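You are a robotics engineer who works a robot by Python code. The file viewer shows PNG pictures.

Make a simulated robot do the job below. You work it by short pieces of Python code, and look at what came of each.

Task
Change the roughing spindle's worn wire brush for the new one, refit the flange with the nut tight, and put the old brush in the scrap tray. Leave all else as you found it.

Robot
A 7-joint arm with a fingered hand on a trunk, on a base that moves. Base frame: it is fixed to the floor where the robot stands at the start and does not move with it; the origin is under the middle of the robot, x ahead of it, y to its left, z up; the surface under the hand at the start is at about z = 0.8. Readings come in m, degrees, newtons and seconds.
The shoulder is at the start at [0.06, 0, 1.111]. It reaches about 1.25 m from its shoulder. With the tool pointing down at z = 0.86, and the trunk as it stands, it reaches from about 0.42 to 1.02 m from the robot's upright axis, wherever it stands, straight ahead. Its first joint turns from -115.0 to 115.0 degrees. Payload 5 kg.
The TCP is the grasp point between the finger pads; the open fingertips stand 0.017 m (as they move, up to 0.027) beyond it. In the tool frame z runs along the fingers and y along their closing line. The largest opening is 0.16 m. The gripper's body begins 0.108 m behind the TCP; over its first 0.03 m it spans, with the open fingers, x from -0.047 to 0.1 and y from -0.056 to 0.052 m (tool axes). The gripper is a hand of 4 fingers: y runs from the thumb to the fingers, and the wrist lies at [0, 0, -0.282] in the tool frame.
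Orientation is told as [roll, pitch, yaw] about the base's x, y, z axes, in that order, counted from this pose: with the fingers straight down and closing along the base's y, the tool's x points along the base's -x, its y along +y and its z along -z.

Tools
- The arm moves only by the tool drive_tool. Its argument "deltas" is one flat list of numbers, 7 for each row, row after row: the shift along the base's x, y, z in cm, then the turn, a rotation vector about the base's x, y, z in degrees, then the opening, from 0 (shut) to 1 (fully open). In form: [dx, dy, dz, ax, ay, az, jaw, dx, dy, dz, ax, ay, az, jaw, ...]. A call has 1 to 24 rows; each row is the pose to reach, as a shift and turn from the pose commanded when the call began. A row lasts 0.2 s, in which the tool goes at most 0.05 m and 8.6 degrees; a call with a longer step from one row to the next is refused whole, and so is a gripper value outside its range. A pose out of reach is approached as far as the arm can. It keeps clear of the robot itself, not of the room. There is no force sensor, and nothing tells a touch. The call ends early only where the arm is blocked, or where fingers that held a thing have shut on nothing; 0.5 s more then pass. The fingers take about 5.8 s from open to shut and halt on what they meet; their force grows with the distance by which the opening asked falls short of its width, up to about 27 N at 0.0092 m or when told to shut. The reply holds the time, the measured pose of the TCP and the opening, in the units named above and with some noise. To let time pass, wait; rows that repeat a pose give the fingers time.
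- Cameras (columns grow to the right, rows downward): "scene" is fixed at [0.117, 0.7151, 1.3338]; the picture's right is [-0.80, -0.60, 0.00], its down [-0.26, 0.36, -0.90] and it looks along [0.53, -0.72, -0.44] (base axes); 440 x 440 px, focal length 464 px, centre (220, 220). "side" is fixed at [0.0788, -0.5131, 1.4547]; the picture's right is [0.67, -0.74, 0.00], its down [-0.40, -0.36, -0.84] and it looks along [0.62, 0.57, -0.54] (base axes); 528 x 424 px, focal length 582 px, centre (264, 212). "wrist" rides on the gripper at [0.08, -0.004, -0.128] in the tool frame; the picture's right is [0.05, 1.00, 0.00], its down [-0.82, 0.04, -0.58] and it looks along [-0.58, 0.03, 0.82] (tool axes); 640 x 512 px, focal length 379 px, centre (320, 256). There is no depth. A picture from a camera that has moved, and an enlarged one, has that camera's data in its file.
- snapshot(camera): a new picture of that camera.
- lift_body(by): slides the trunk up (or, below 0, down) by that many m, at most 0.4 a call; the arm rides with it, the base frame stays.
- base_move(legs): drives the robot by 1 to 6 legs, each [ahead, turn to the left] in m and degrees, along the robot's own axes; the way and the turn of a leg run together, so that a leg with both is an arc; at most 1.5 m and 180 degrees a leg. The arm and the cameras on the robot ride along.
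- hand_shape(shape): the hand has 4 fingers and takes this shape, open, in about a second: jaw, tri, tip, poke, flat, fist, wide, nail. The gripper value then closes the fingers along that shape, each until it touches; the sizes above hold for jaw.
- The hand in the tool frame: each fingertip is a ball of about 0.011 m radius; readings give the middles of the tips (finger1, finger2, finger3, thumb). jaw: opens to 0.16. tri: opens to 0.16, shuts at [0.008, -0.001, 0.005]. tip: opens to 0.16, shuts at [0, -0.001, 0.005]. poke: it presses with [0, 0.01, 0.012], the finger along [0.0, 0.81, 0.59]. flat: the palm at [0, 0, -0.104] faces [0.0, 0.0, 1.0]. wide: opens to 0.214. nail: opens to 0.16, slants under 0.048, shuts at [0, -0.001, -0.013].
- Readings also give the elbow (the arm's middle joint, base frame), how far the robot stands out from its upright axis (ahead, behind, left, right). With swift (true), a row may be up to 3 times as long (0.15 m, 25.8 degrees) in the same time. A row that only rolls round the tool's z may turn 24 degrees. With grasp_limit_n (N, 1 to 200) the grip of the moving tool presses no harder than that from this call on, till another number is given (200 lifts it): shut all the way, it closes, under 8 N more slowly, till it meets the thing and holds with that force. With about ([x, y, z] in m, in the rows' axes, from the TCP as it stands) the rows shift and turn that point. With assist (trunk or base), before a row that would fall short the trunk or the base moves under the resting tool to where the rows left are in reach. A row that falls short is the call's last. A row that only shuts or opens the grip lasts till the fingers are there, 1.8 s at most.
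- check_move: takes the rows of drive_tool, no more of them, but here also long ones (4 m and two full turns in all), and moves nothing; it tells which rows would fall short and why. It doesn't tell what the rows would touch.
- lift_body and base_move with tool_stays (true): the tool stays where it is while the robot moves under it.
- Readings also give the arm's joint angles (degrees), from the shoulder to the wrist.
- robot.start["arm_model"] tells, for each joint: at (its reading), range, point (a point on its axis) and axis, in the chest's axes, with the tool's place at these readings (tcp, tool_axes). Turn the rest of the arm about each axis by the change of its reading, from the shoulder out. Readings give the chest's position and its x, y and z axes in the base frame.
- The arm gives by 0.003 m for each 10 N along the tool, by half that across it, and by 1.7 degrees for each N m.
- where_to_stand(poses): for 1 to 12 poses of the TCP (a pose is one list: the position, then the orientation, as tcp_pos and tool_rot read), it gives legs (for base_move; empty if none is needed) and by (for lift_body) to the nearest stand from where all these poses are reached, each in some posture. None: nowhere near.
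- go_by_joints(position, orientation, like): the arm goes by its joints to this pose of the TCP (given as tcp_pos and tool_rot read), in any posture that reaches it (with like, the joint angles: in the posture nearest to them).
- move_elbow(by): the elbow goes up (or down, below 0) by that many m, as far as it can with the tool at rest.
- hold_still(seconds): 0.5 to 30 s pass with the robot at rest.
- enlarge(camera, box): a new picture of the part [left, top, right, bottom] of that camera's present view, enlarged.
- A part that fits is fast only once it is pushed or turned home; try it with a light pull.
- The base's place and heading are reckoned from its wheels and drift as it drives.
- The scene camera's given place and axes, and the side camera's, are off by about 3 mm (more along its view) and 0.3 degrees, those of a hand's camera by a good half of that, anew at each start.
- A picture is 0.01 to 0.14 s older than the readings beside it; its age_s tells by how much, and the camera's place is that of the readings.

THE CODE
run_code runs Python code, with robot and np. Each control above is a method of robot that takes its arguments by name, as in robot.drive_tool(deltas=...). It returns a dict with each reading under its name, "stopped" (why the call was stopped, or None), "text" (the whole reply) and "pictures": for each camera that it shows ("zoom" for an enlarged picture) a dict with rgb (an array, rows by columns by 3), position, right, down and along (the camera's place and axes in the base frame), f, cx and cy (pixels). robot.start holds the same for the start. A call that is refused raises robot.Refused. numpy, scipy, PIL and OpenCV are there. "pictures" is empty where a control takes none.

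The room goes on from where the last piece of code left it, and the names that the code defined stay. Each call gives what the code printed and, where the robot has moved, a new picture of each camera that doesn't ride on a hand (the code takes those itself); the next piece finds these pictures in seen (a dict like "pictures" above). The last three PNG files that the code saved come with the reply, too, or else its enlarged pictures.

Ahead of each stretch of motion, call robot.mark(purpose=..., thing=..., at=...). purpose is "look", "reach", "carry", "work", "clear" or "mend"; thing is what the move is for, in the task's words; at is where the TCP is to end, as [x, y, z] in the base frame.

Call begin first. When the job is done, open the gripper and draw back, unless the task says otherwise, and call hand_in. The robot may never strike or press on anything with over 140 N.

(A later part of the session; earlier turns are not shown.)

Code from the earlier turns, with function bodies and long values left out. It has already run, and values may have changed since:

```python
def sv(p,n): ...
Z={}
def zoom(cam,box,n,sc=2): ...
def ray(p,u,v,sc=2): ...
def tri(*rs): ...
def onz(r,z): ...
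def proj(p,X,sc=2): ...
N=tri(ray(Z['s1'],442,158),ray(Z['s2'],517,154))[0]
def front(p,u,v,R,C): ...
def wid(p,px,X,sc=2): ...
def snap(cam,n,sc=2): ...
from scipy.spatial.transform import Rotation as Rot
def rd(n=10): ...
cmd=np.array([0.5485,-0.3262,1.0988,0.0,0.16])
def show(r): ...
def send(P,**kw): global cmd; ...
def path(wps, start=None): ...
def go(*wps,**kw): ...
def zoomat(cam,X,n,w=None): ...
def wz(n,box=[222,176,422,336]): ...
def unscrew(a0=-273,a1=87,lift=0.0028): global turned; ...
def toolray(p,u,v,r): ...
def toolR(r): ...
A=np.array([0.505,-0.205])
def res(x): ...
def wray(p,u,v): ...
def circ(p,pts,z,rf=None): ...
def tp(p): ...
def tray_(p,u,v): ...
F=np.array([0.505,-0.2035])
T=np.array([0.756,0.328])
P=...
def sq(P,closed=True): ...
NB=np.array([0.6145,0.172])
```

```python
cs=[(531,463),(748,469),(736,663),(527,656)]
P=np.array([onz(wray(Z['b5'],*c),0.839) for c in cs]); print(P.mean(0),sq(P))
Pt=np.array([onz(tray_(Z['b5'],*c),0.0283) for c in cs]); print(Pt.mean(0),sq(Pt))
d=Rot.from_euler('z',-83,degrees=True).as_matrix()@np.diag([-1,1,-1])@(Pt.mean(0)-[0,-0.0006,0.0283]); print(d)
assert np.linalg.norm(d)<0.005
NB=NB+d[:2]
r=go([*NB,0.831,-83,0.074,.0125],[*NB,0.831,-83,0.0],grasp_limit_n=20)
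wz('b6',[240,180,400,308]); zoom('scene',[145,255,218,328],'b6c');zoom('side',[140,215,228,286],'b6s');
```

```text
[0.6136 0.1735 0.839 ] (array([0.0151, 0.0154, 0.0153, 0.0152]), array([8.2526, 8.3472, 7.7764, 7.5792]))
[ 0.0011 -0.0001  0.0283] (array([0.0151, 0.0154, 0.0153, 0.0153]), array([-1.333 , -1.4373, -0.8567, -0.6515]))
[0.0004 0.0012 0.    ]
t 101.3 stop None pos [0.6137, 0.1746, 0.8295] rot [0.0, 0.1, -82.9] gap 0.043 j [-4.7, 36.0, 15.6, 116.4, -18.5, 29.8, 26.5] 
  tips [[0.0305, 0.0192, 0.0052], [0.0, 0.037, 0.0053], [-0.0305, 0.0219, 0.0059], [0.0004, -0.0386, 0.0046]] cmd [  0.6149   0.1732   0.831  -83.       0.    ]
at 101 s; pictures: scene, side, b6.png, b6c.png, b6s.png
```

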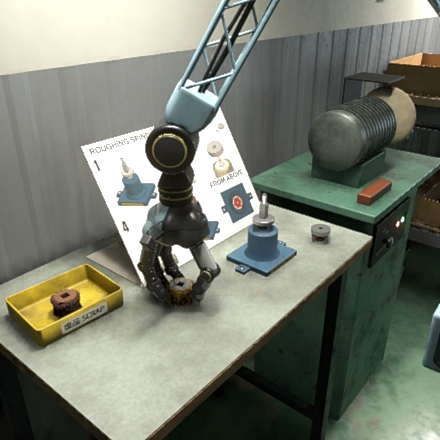

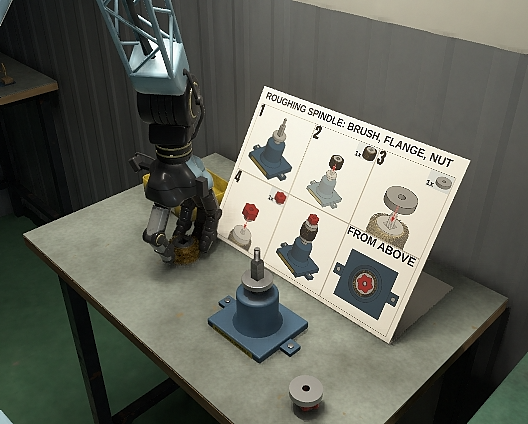

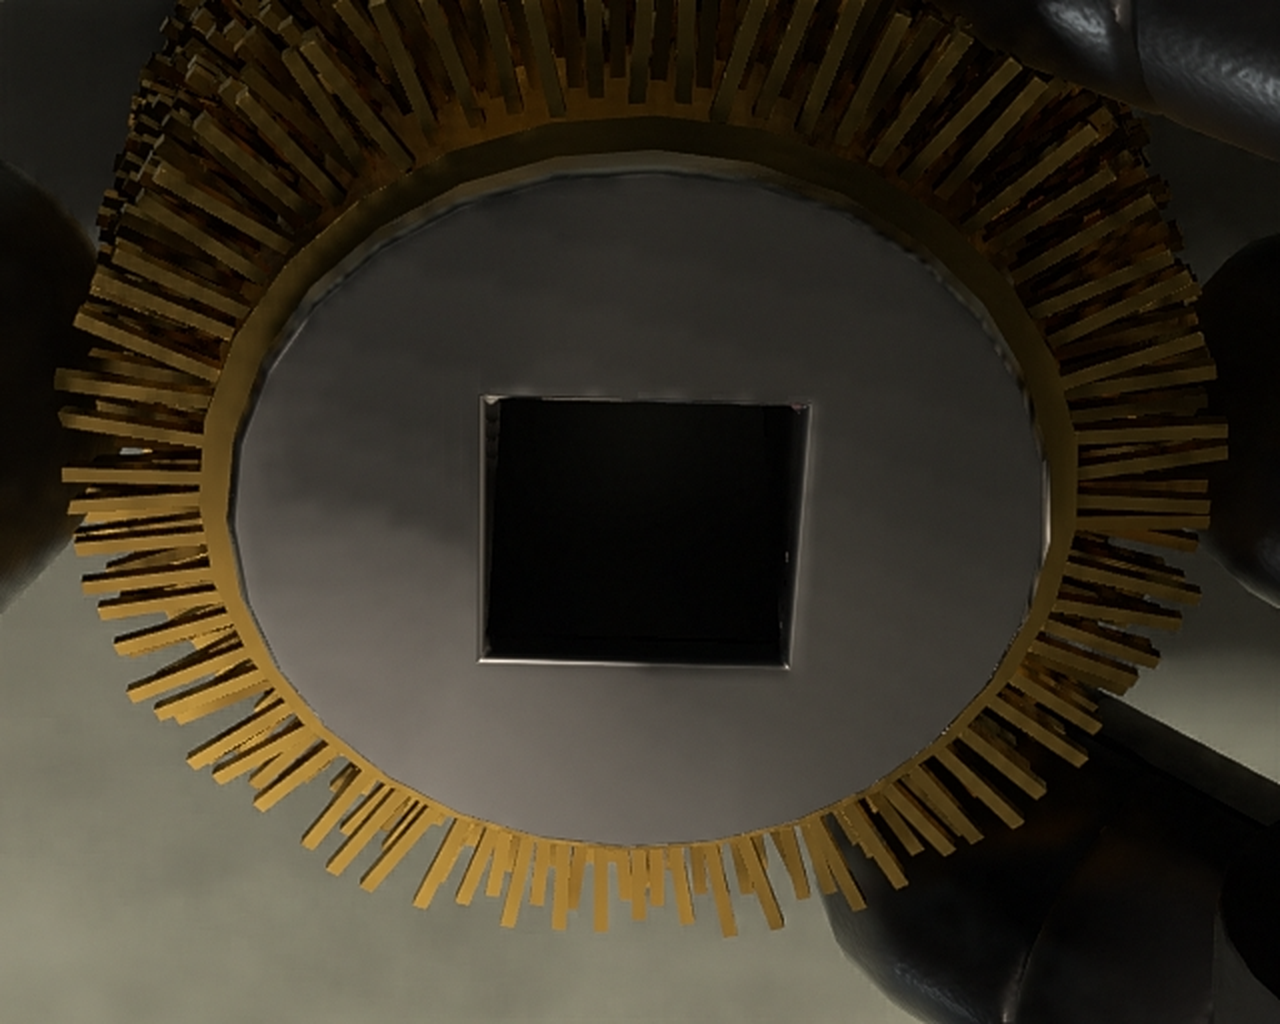

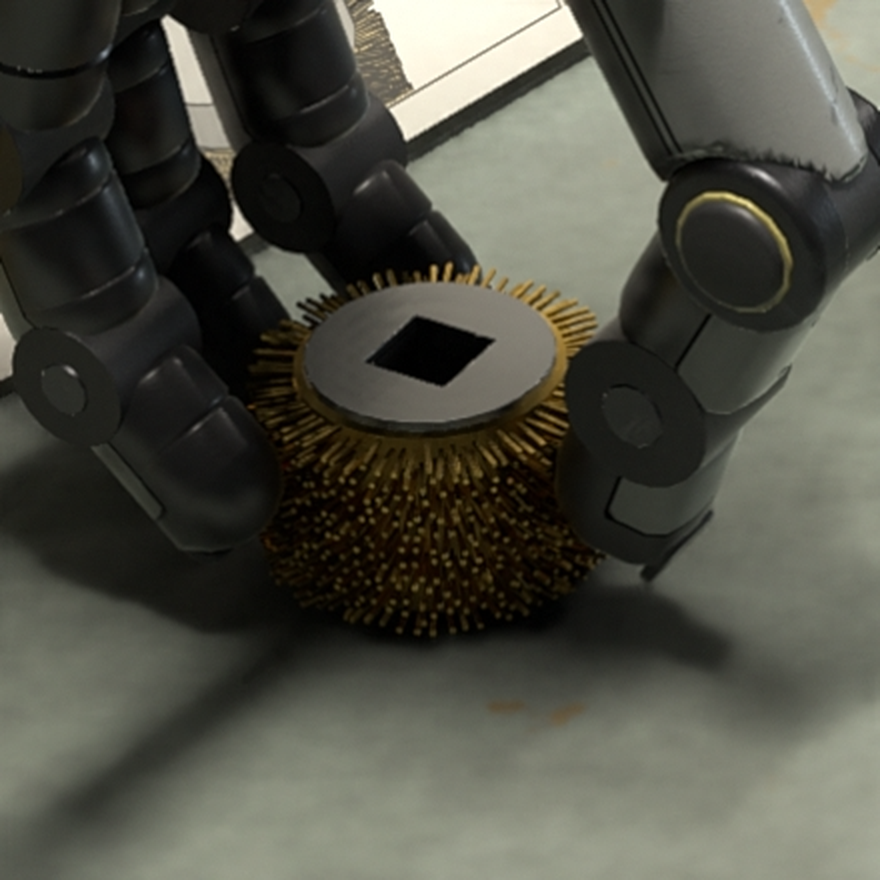

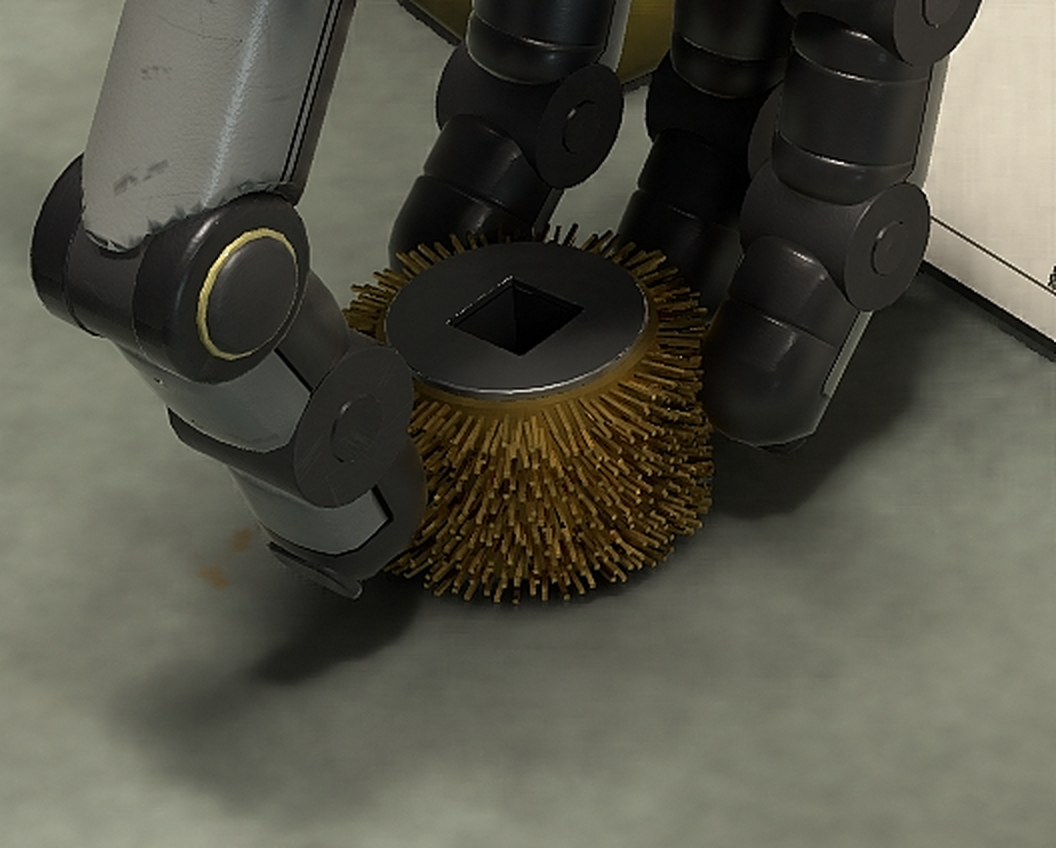

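```python
G=np.array([0.5724,-0.0514])
robot.mark(purpose='carry',thing='new wire brush',at=[*G,0.9295])
r=go([*NB,0.845,-83,0,.014],[0.611,0.165,0.91,-84,0,.035],[0.598,0.10,0.985,-88,0,.035],[0.582,0.01,1.008,-91,0,.035],[0.5735,-0.044,1.004,-93.3,0,.025],[*G,0.997,-93.3,0,.01],[*G,0.990,-93.3,0,.007])
wz('b7',[240,180,400,308]); zoom('scene',[228,160,301,233],'b7c');zoom('side',[214,210,302,281],'b7s');
```

```text
t 104.7 stop None pos [0.5729, -0.0523, 0.9896] rot [0.0, 0.0, -93.5] gap 0.0432 j [19.5, 15.7, 15.6, 122.3, -6.1, 42.8, 3.5] 
  tips [[0.0297, 0.0192, 0.0059], [0.0, 0.037, 0.0053], [-0.0305, 0.0219, 0.0059], [0.0002, -0.0376, 0.0042]] cmd [  0.5724  -0.0514   0.99   -93.3      0.    ]
at 105 s; pictures: scene, side, b7.png, b7c.png, b7s.png
```

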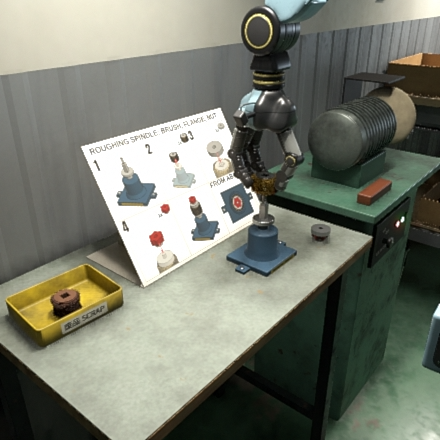

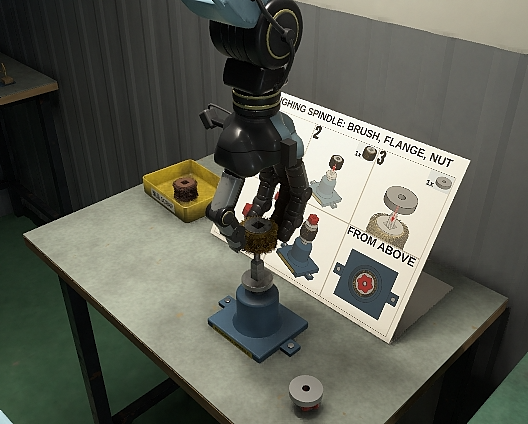

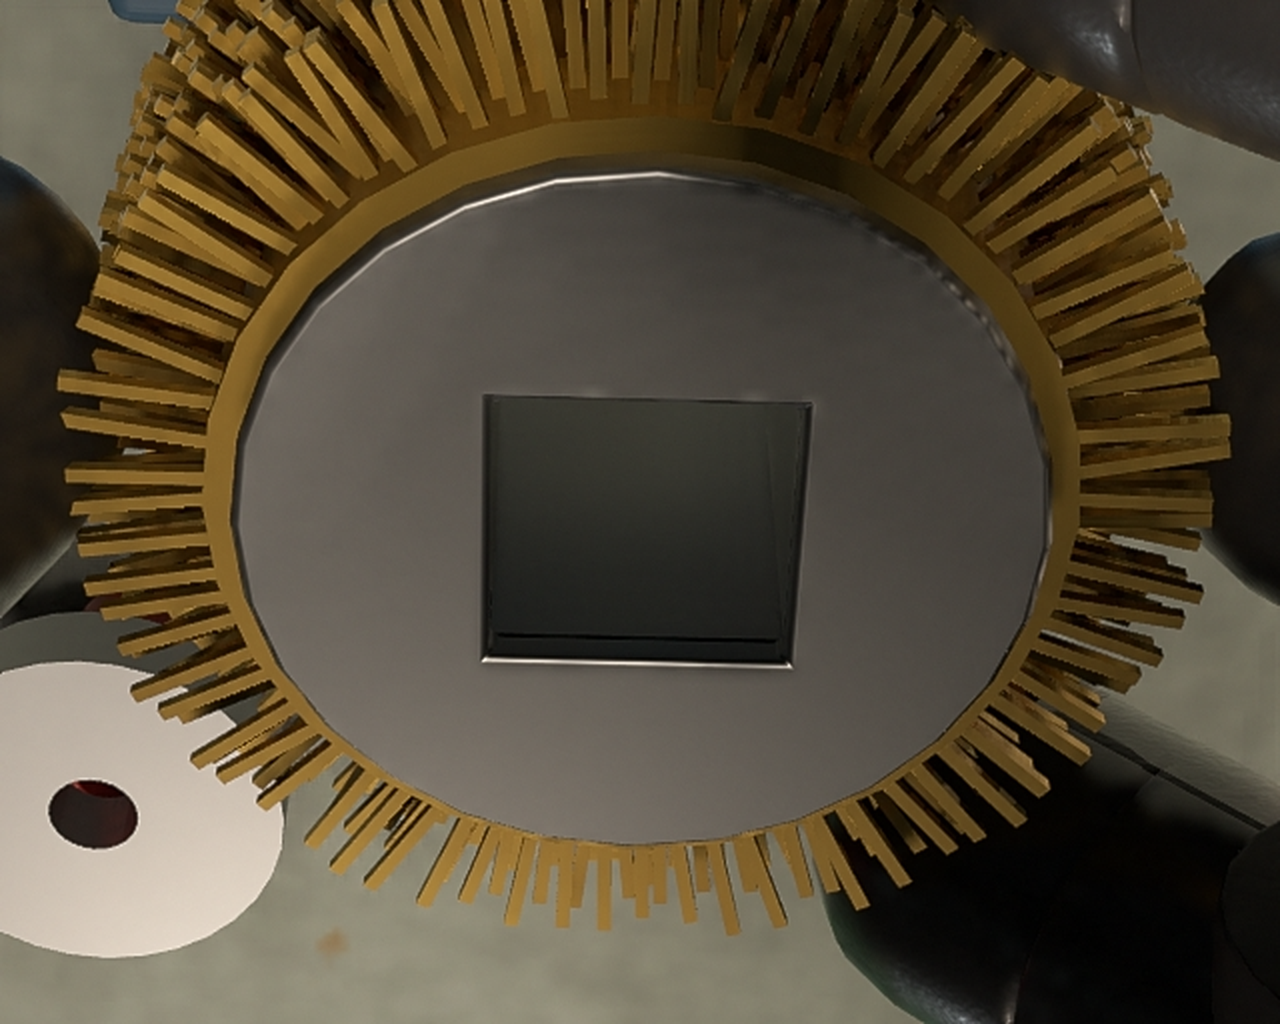

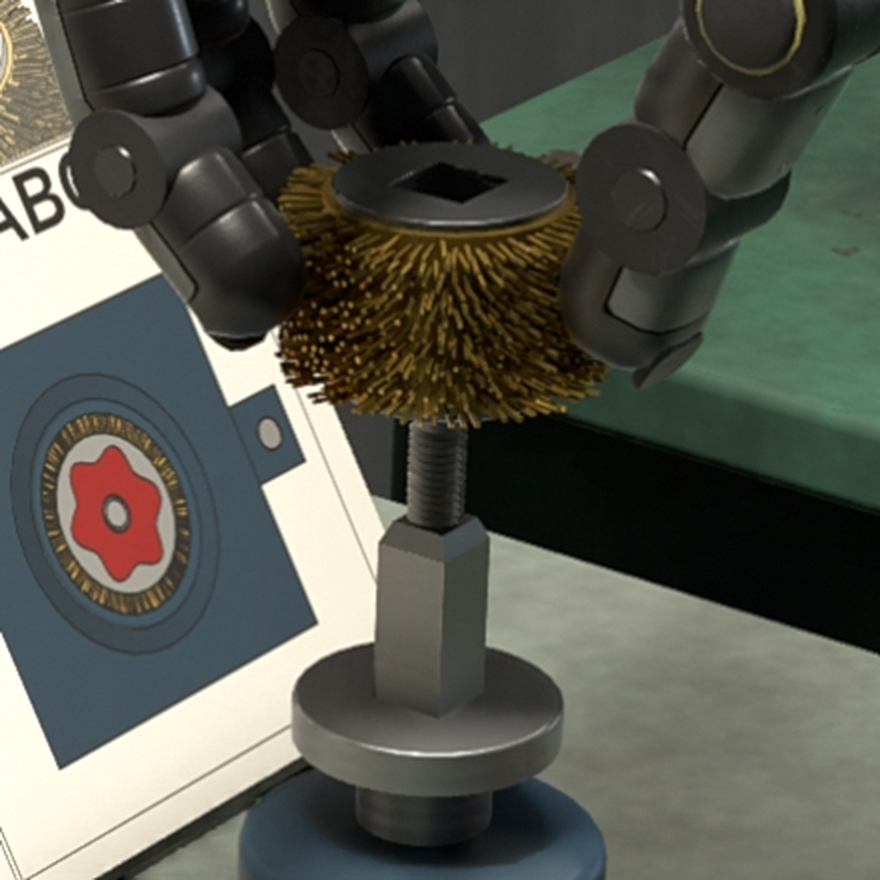

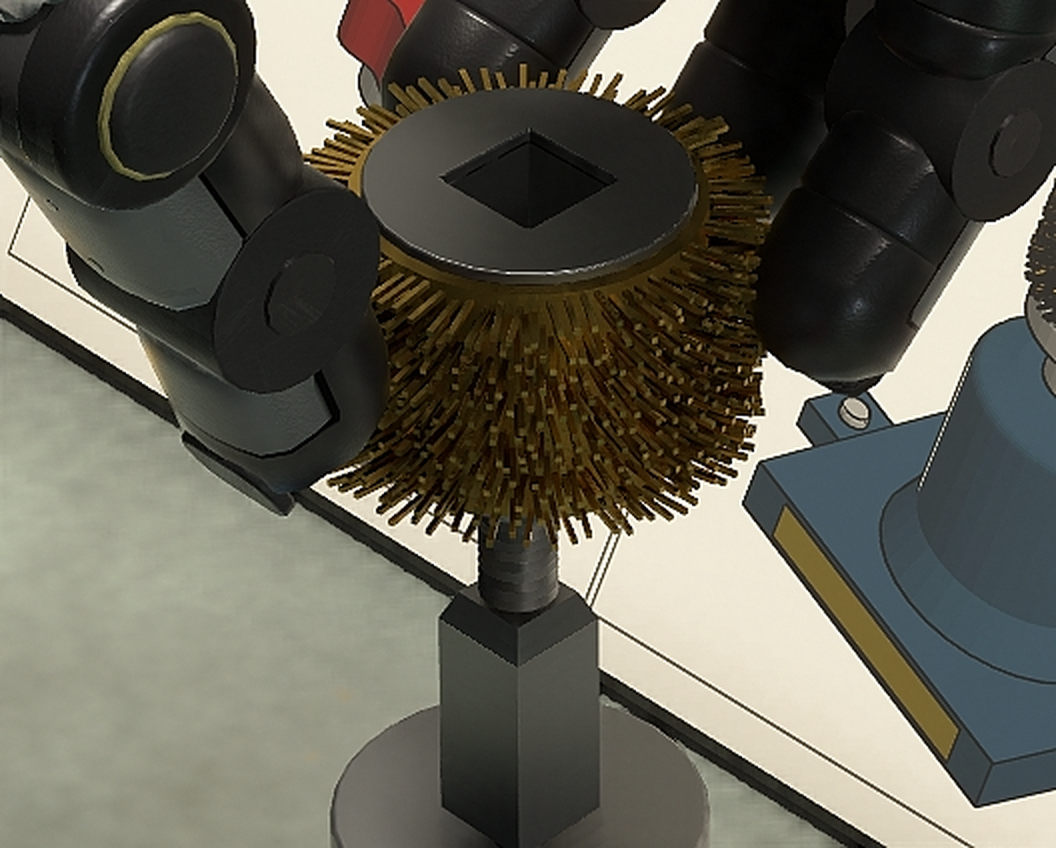

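```python
def xy(pc,c,ps,s):
    (o1,d1),(o2,d2)=ray(pc,*c),ray(ps,*s)
    t=np.linalg.solve(np.c_[d1[:2],-d2[:2]],(o2-o1)[:2]); return ((o1+t[0]*d1)+(o2+t[1]*d2))/2
X0=xy(Z['q1c'],(439,231),Z['q1s'],(517.5,245))
print('nut0',xy(Z['s1'],(442,158),Z['s2'],(517,154))-X0,'seat',xy(Z['q1c'],(428,513),Z['q1s'],(520.5,591))-X0)
print('brush',xy(Z['b7c'],(451,182),Z['b7s'],(529,178))-X0)
print(sq([onz(ray(Z['b7s'],*c),1.0) for c in [(441,178),(528,229),(617,178),(530,127)]]))
```

```text
nut0 [0.0001 0.     0.0134] seat [-0.0002 -0.0003 -0.0534]
brush [ 0.0007 -0.0016  0.0413]
(array([0.0147, 0.0148, 0.0149, 0.0149]), array([-3.3754, -1.9059, -4.0093, -1.2751]))
at 105 s; pictures: none, as the robot has not moved
```

```python
G=G+[-0.0005,0.0014]
r=go([*G,0.986,-93.2,0,.004],[*G,0.965,-93.2,0,.007])
zoom('scene',[228,175,301,248],'b8c');zoom('side',[214,228,302,299],'b8s');
```

```text
t 106.1 stop None pos [0.5717, -0.0492, 0.9637] rot [0.0, 0.0, -93.5] gap 0.0432 j [18.7, 17.7, 15.1, 123.4, -7.2, 39.6, 4.7] 
  tips [[0.0297, 0.0192, 0.0059], [0.0, 0.037, 0.0053], [-0.0305, 0.0219, 0.0059], [0.0002, -0.0376, 0.0042]] cmd [  0.5719  -0.05     0.965  -93.2      0.    ]
at 106 s; pictures: scene, side, b8c.png, b8s.png
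```

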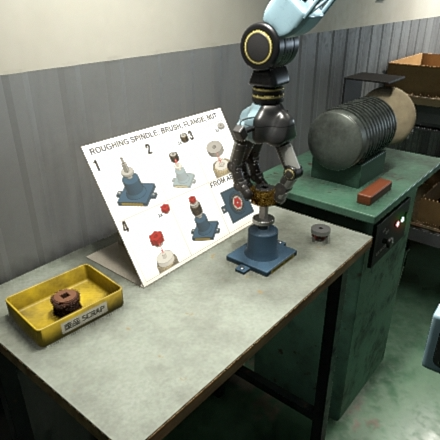

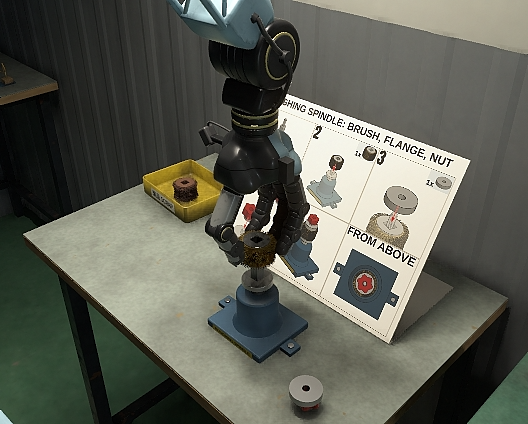

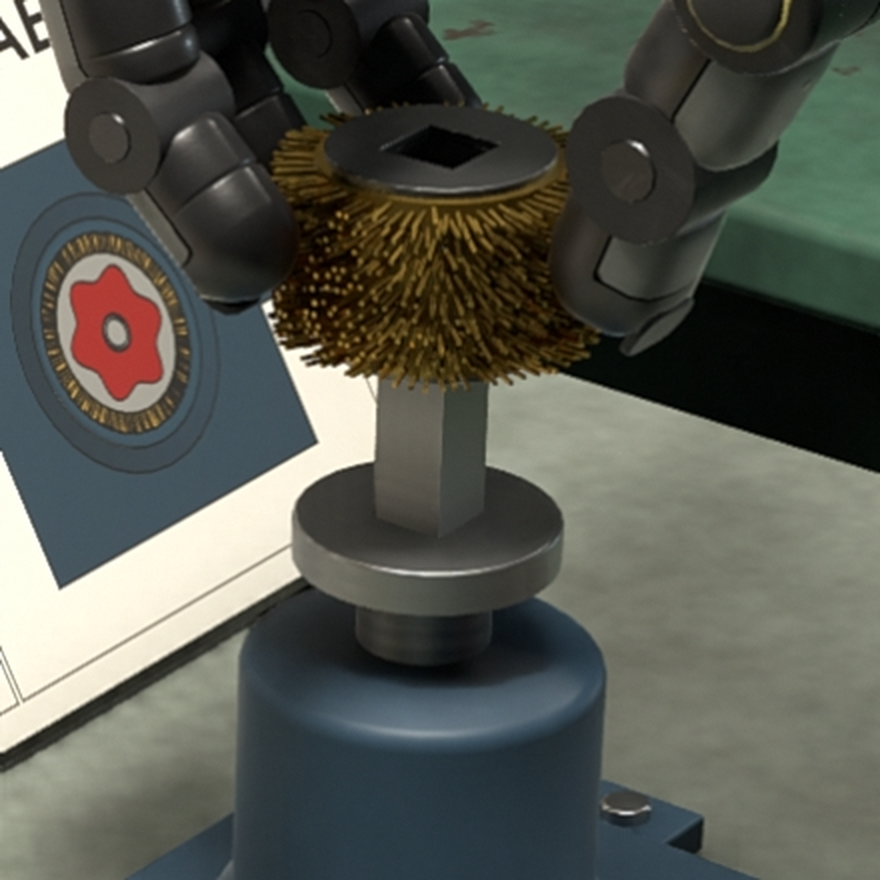

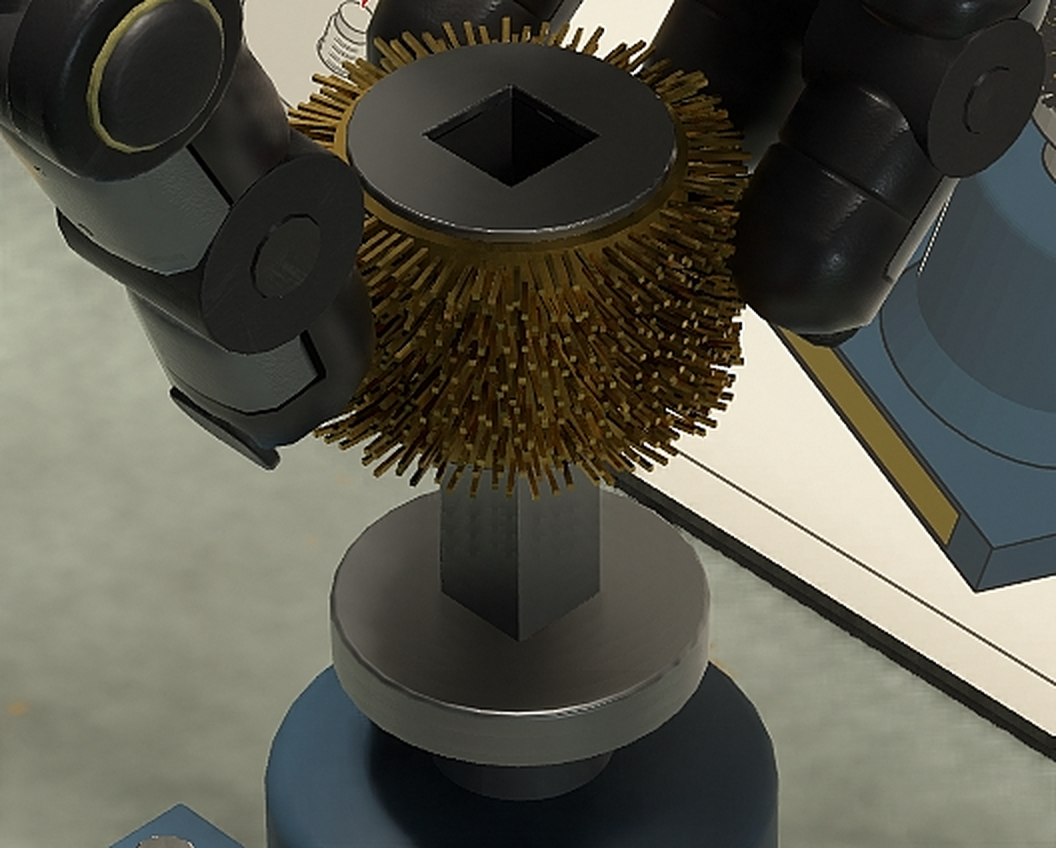

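```python
e=xy(Z['b8c'],(440.5,148),Z['b8s'],(511.5,135))-X0; print(e)
G=G-0.7*e[:2]
r=go([*G,0.955,-93.1,0,.0035])
if r['tcp_pos'][2]<0.957 and not r['stopped']:
    r=go([*G,0.934,-93.1,0,.007],[*G,0.927,-93.1,0,.0035])
zoom('scene',[228,175,301,248],'b9c');zoom('side',[214,228,302,299],'b9s');wz('b9',[240,180,400,308]);
```

```text
[-0.      0.0008  0.0157]
t 107.0 stop None pos [0.5722, -0.051, 0.9544] rot [-0.1, 0.0, -93.1] gap 0.0429 j [18.6, 18.6, 14.9, 123.7, -7.6, 38.5, 4.5] 
  tips [[0.0297, 0.0192, 0.0059], [0.0, 0.037, 0.0053], [-0.0305, 0.0219, 0.0059], [0.0002, -0.0376, 0.0042]] cmd [  0.5719  -0.0506   0.955  -93.1      0.    ]
t 108.2 stop None pos [0.572, -0.051, 0.9293] rot [0.2, 0.0, -93.1] gap 0.0432 j [19.1, 21.2, 15.6, 124.6, -9.7, 35.3, 6.4] 
  tips [[0.0296, 0.0186, 0.0047], [0.0, 0.037, 0.0053], [-0.0305, 0.0219, 0.0059], [0.0002, -0.0376, 0.0042]] cmd [  0.5719  -0.0506   0.927  -93.1      0.    ]
at 108 s; pictures: scene, side, b9c.png, b9s.png, b9.png
```

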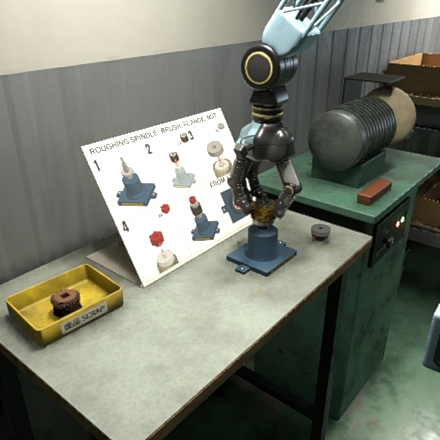

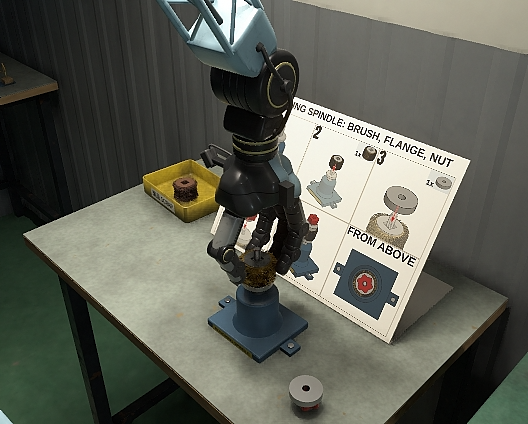

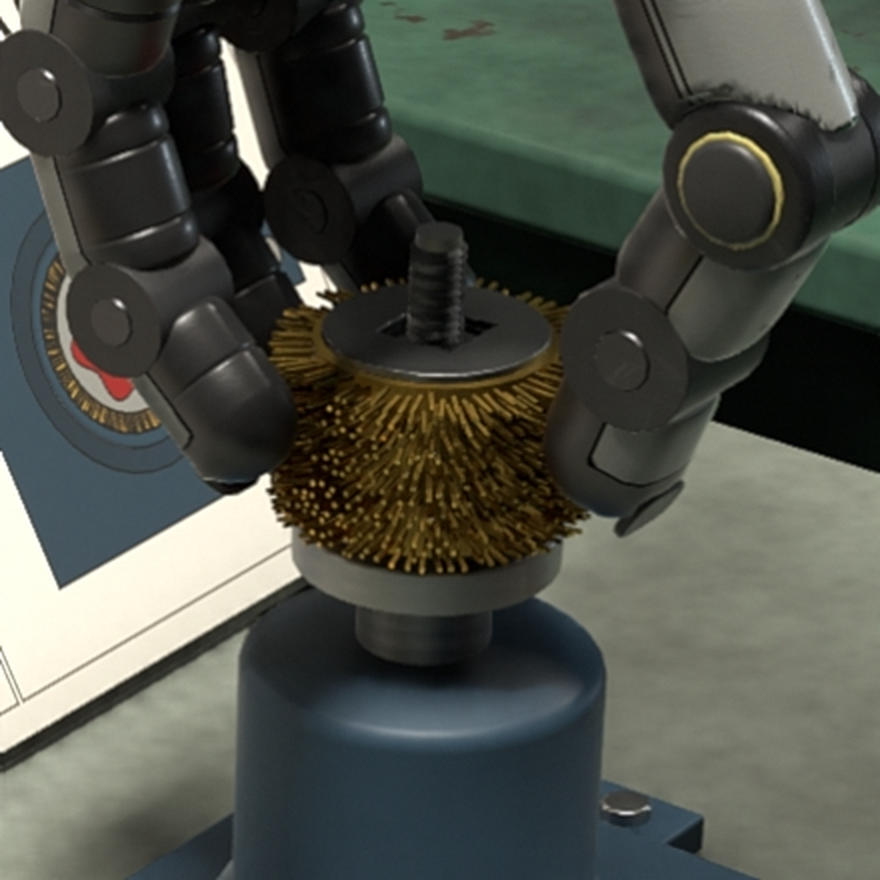

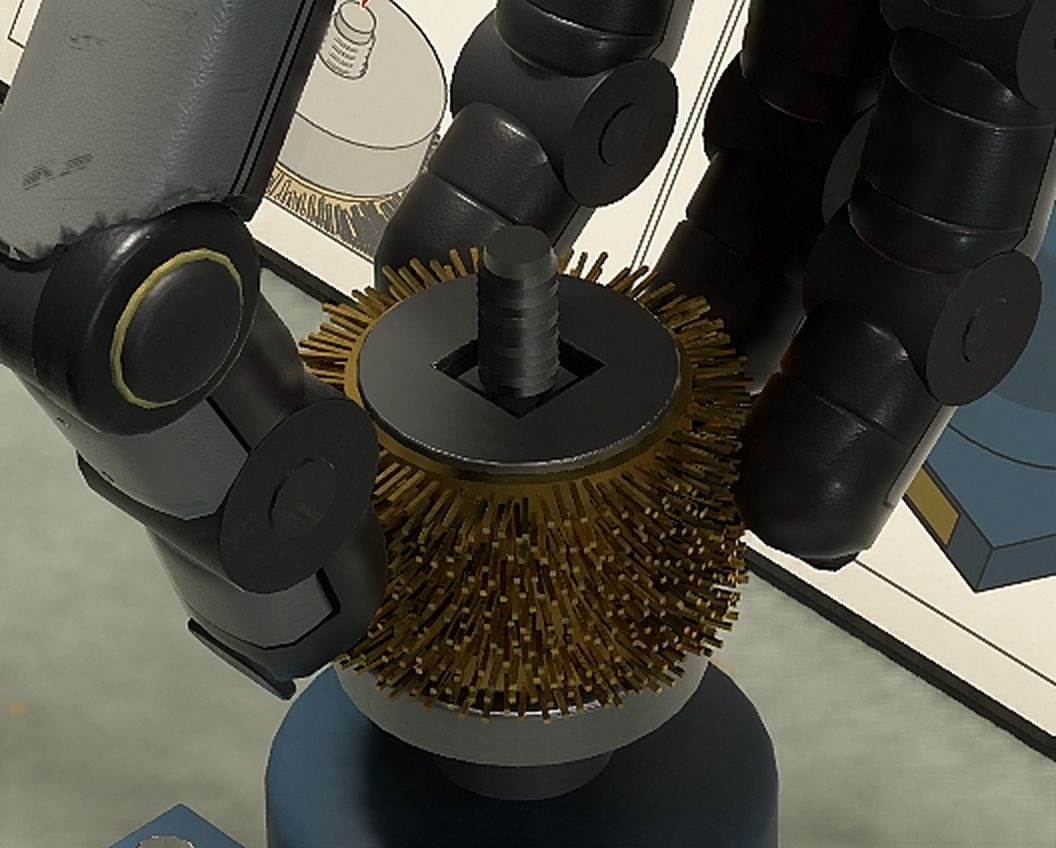

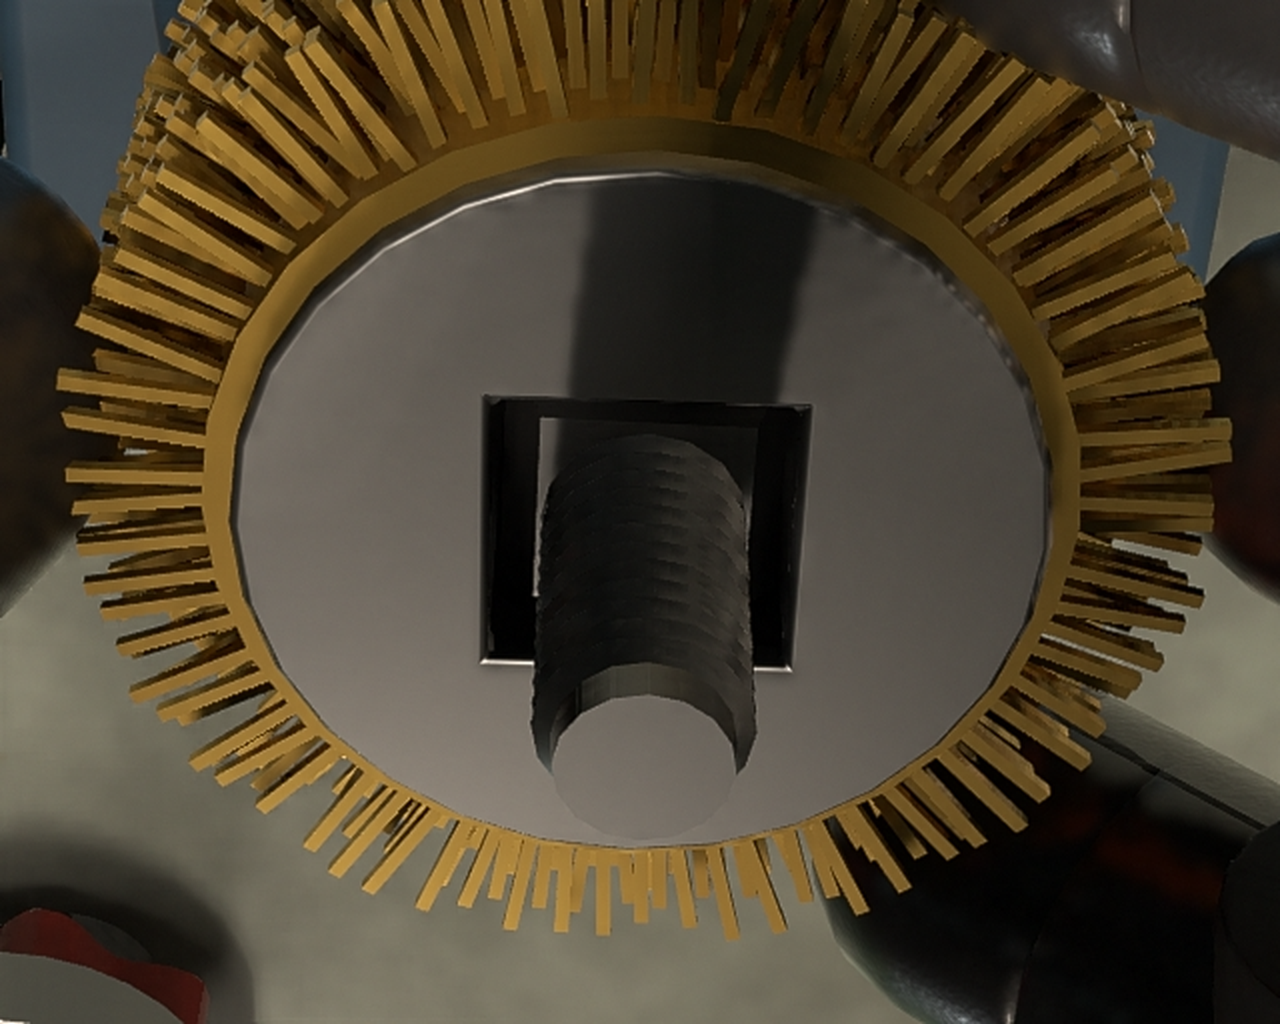

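```python
robot.mark(purpose='clear',thing='new wire brush',at=[*G,0.988])
r=go([*G,0.927,-93.1,0.070],[*G,0.988,-93,0.08,.021])
robot.mark(purpose='reach',thing='flange',at=[*F,0.8365])
r=robot.hand_shape(shape='tip'); cmd[4]=0.16; show(r)
r=go([0.562,-0.08,0.992,-93,0.15,.02],[0.53,-0.155,0.98,-93,0.125,.025],[0.51,-0.196,0.935,-93,0.10,.025],[*F,0.875,-93,0.075,.02],[*F,0.845,-93,0.062,.01],[*F,0.8365,-93,0.060,.005])
wz('f6',[202,140,442,332]); zoomat('scene',[*A,0.815],'f6c');
```

```text
t 110.5 stop None pos [0.5715, -0.0501, 0.9878] rot [0.2, 0.0, -93.1] gap 0.0799 j [20.5, 15.7, 16.8, 122.6, -6.7, 42.4, 3.7] 
  tips [[0.0303, 0.051, 0.0066], [-0.0001, 0.0508, 0.0063], [-0.0302, 0.0497, 0.0061], [-0.0002, -0.0525, 0.0035]] cmd [  0.5719  -0.0506   0.988  -93.       0.08  ]
t 111.4 stop None pos [0.5713, -0.0501, 0.9874] rot [0.1, 0.0, -93.1] gap 0.16 j [20.5, 15.8, 16.8, 122.6, -6.7, 42.4, 3.7] 
  tips [[0.0296, 0.1212, -0.012], [0.0001, 0.0893, 0.0061], [-0.0301, 0.122, -0.0118], [0.0001, -0.0904, 0.0048]] cmd [  0.5719  -0.0506   0.988  -93.       0.16  ]
t 115.5 stop None pos [0.5037, -0.2045, 0.8366] rot [0.1, 0.0, -93.1] gap 0.0587 j [31.3, 28.8, 7.6, 129.4, -9.6, 22.4, -12.8] 
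  tips [[0.0304, 0.1228, -0.0129], [0.0001, 0.0399, 0.0055], [-0.0301, 0.122, -0.0118], [-0.0012, -0.0423, 0.0036]] cmd [  0.505   -0.2035   0.8365 -93.       0.06  ]
at 116 s; pictures: scene, side, f6.png, f6c.png
```

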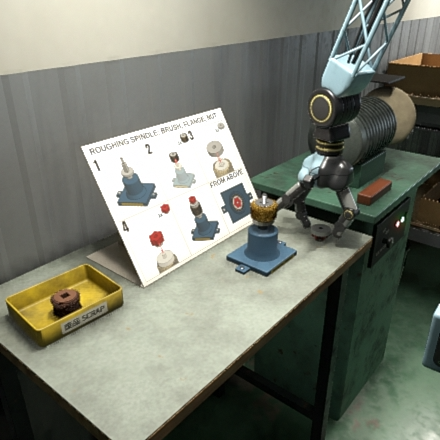

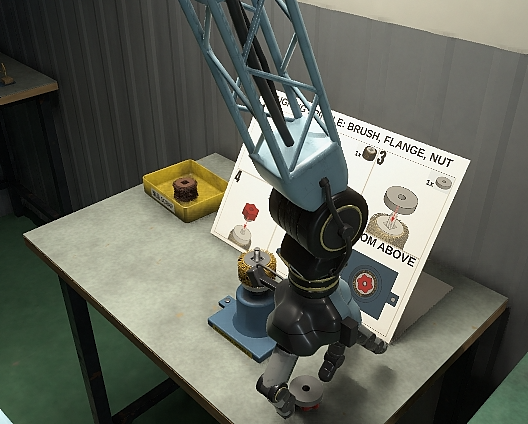

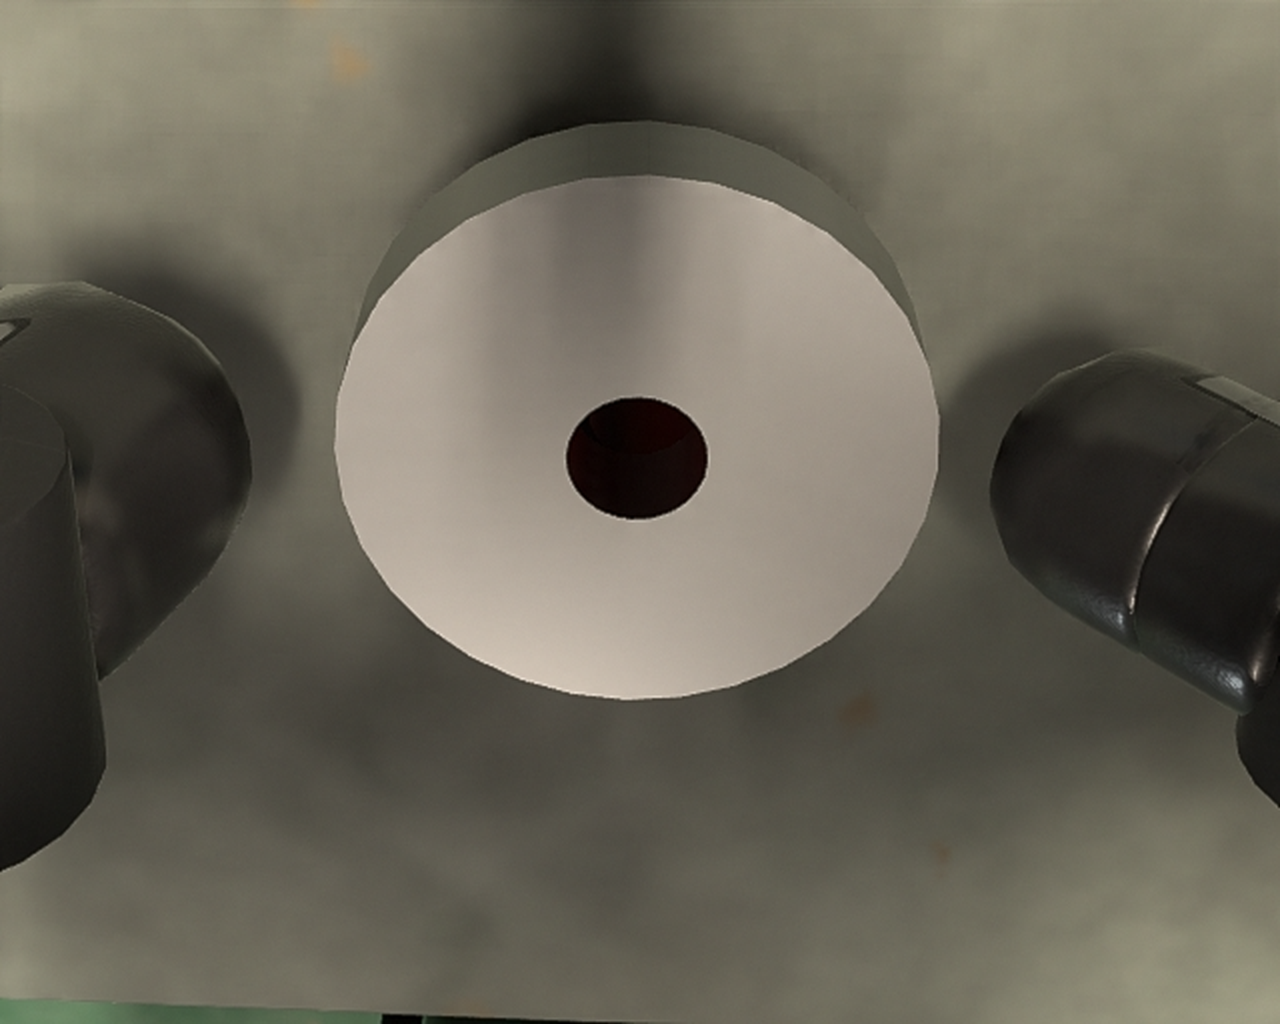

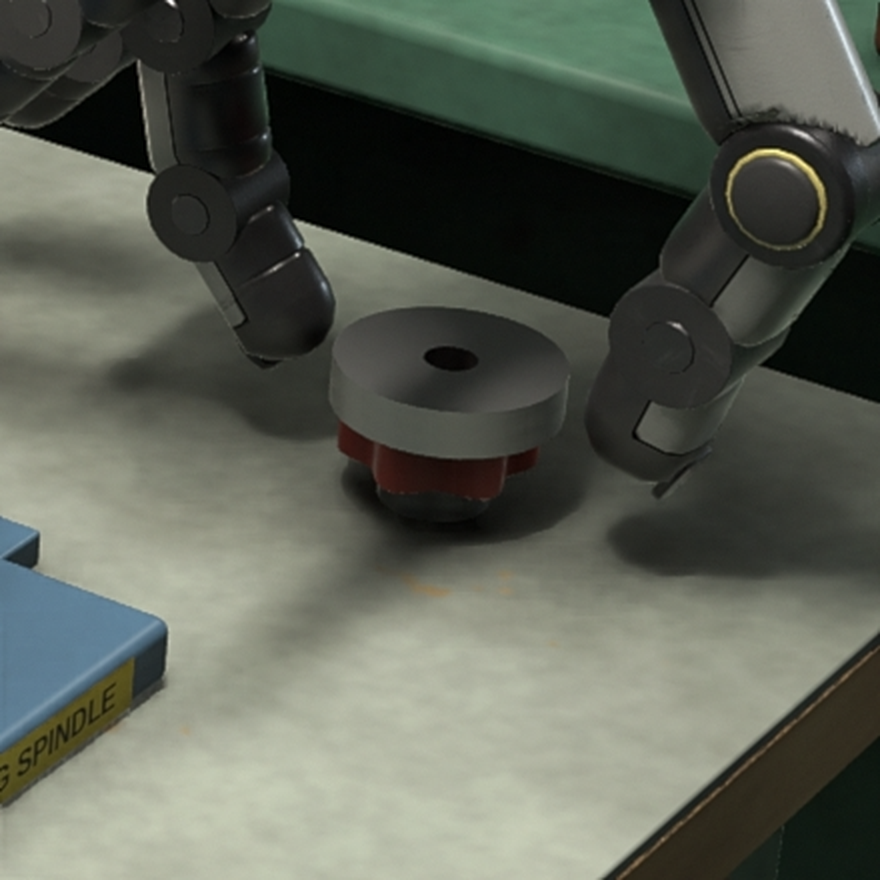

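```python
print(circ(Z['f6'],[(335,440),(939,440),(632,699),(640,175)],0.0015,tray_))
F2=F+[0.0007,0.0016]
r=go([*F2,0.8362,-93,0.056],[*F2,0.8362,-93,0.0],grasp_limit_n=18)
wz('f7',[202,140,442,332]);
if 0.040<r['finger_gap']<0.047:
    G=np.array([0.5722,-0.0512])
    robot.mark(purpose='carry',thing='flange',at=[*G,0.950])
    r=go([*F2,0.846,-93,0,.01],[0.507,-0.2,0.88,-93,0,.034],[0.512,-0.192,0.94,-93,0,.035],[0.535,-0.14,0.986,-93,0,.03],[0.566,-0.066,0.991,-93,0,.028],[*G,0.982,-93,0,.012],[*G,0.972,-93,0,.005])
wz('f8',[202,140,442,332]);zoom('scene',[228,175,301,248],'f8c');zoom('side',[214,228,302,299],'f8s');
```

```text
(array([ 0.0023, -0.0002]), np.float64(0.02251), np.float64(5e-05))
t 117.2 stop None pos [0.5063, -0.2023, 0.8355] rot [0.1, 0.0, -93.1] gap 0.0426 j [31.0, 28.9, 7.5, 129.4, -9.6, 22.3, -12.5] 
  tips [[0.0301, 0.1114, -0.0037], [0.0003, 0.0299, 0.0047], [-0.0301, 0.1114, -0.0032], [-0.0001, -0.0336, 0.0042]] cmd [  0.5057  -0.2019   0.8362 -93.       0.    ]
t 120.6 stop None pos [0.573, -0.0514, 0.9709] rot [-0.1, -0.1, -93.0] gap 0.0426 j [19.6, 17.2, 15.8, 123.2, -7.2, 40.5, 4.0] 
  tips [[0.0303, 0.0969, 0.0048], [0.0003, 0.0299, 0.0047], [-0.0296, 0.0948, 0.0046], [-0.0001, -0.0336, 0.0042]] cmd [  0.5722  -0.0512   0.972  -93.       0.    ]
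at 121 s; pictures: scene, side, f8.png, f8c.png, f8s.png
```

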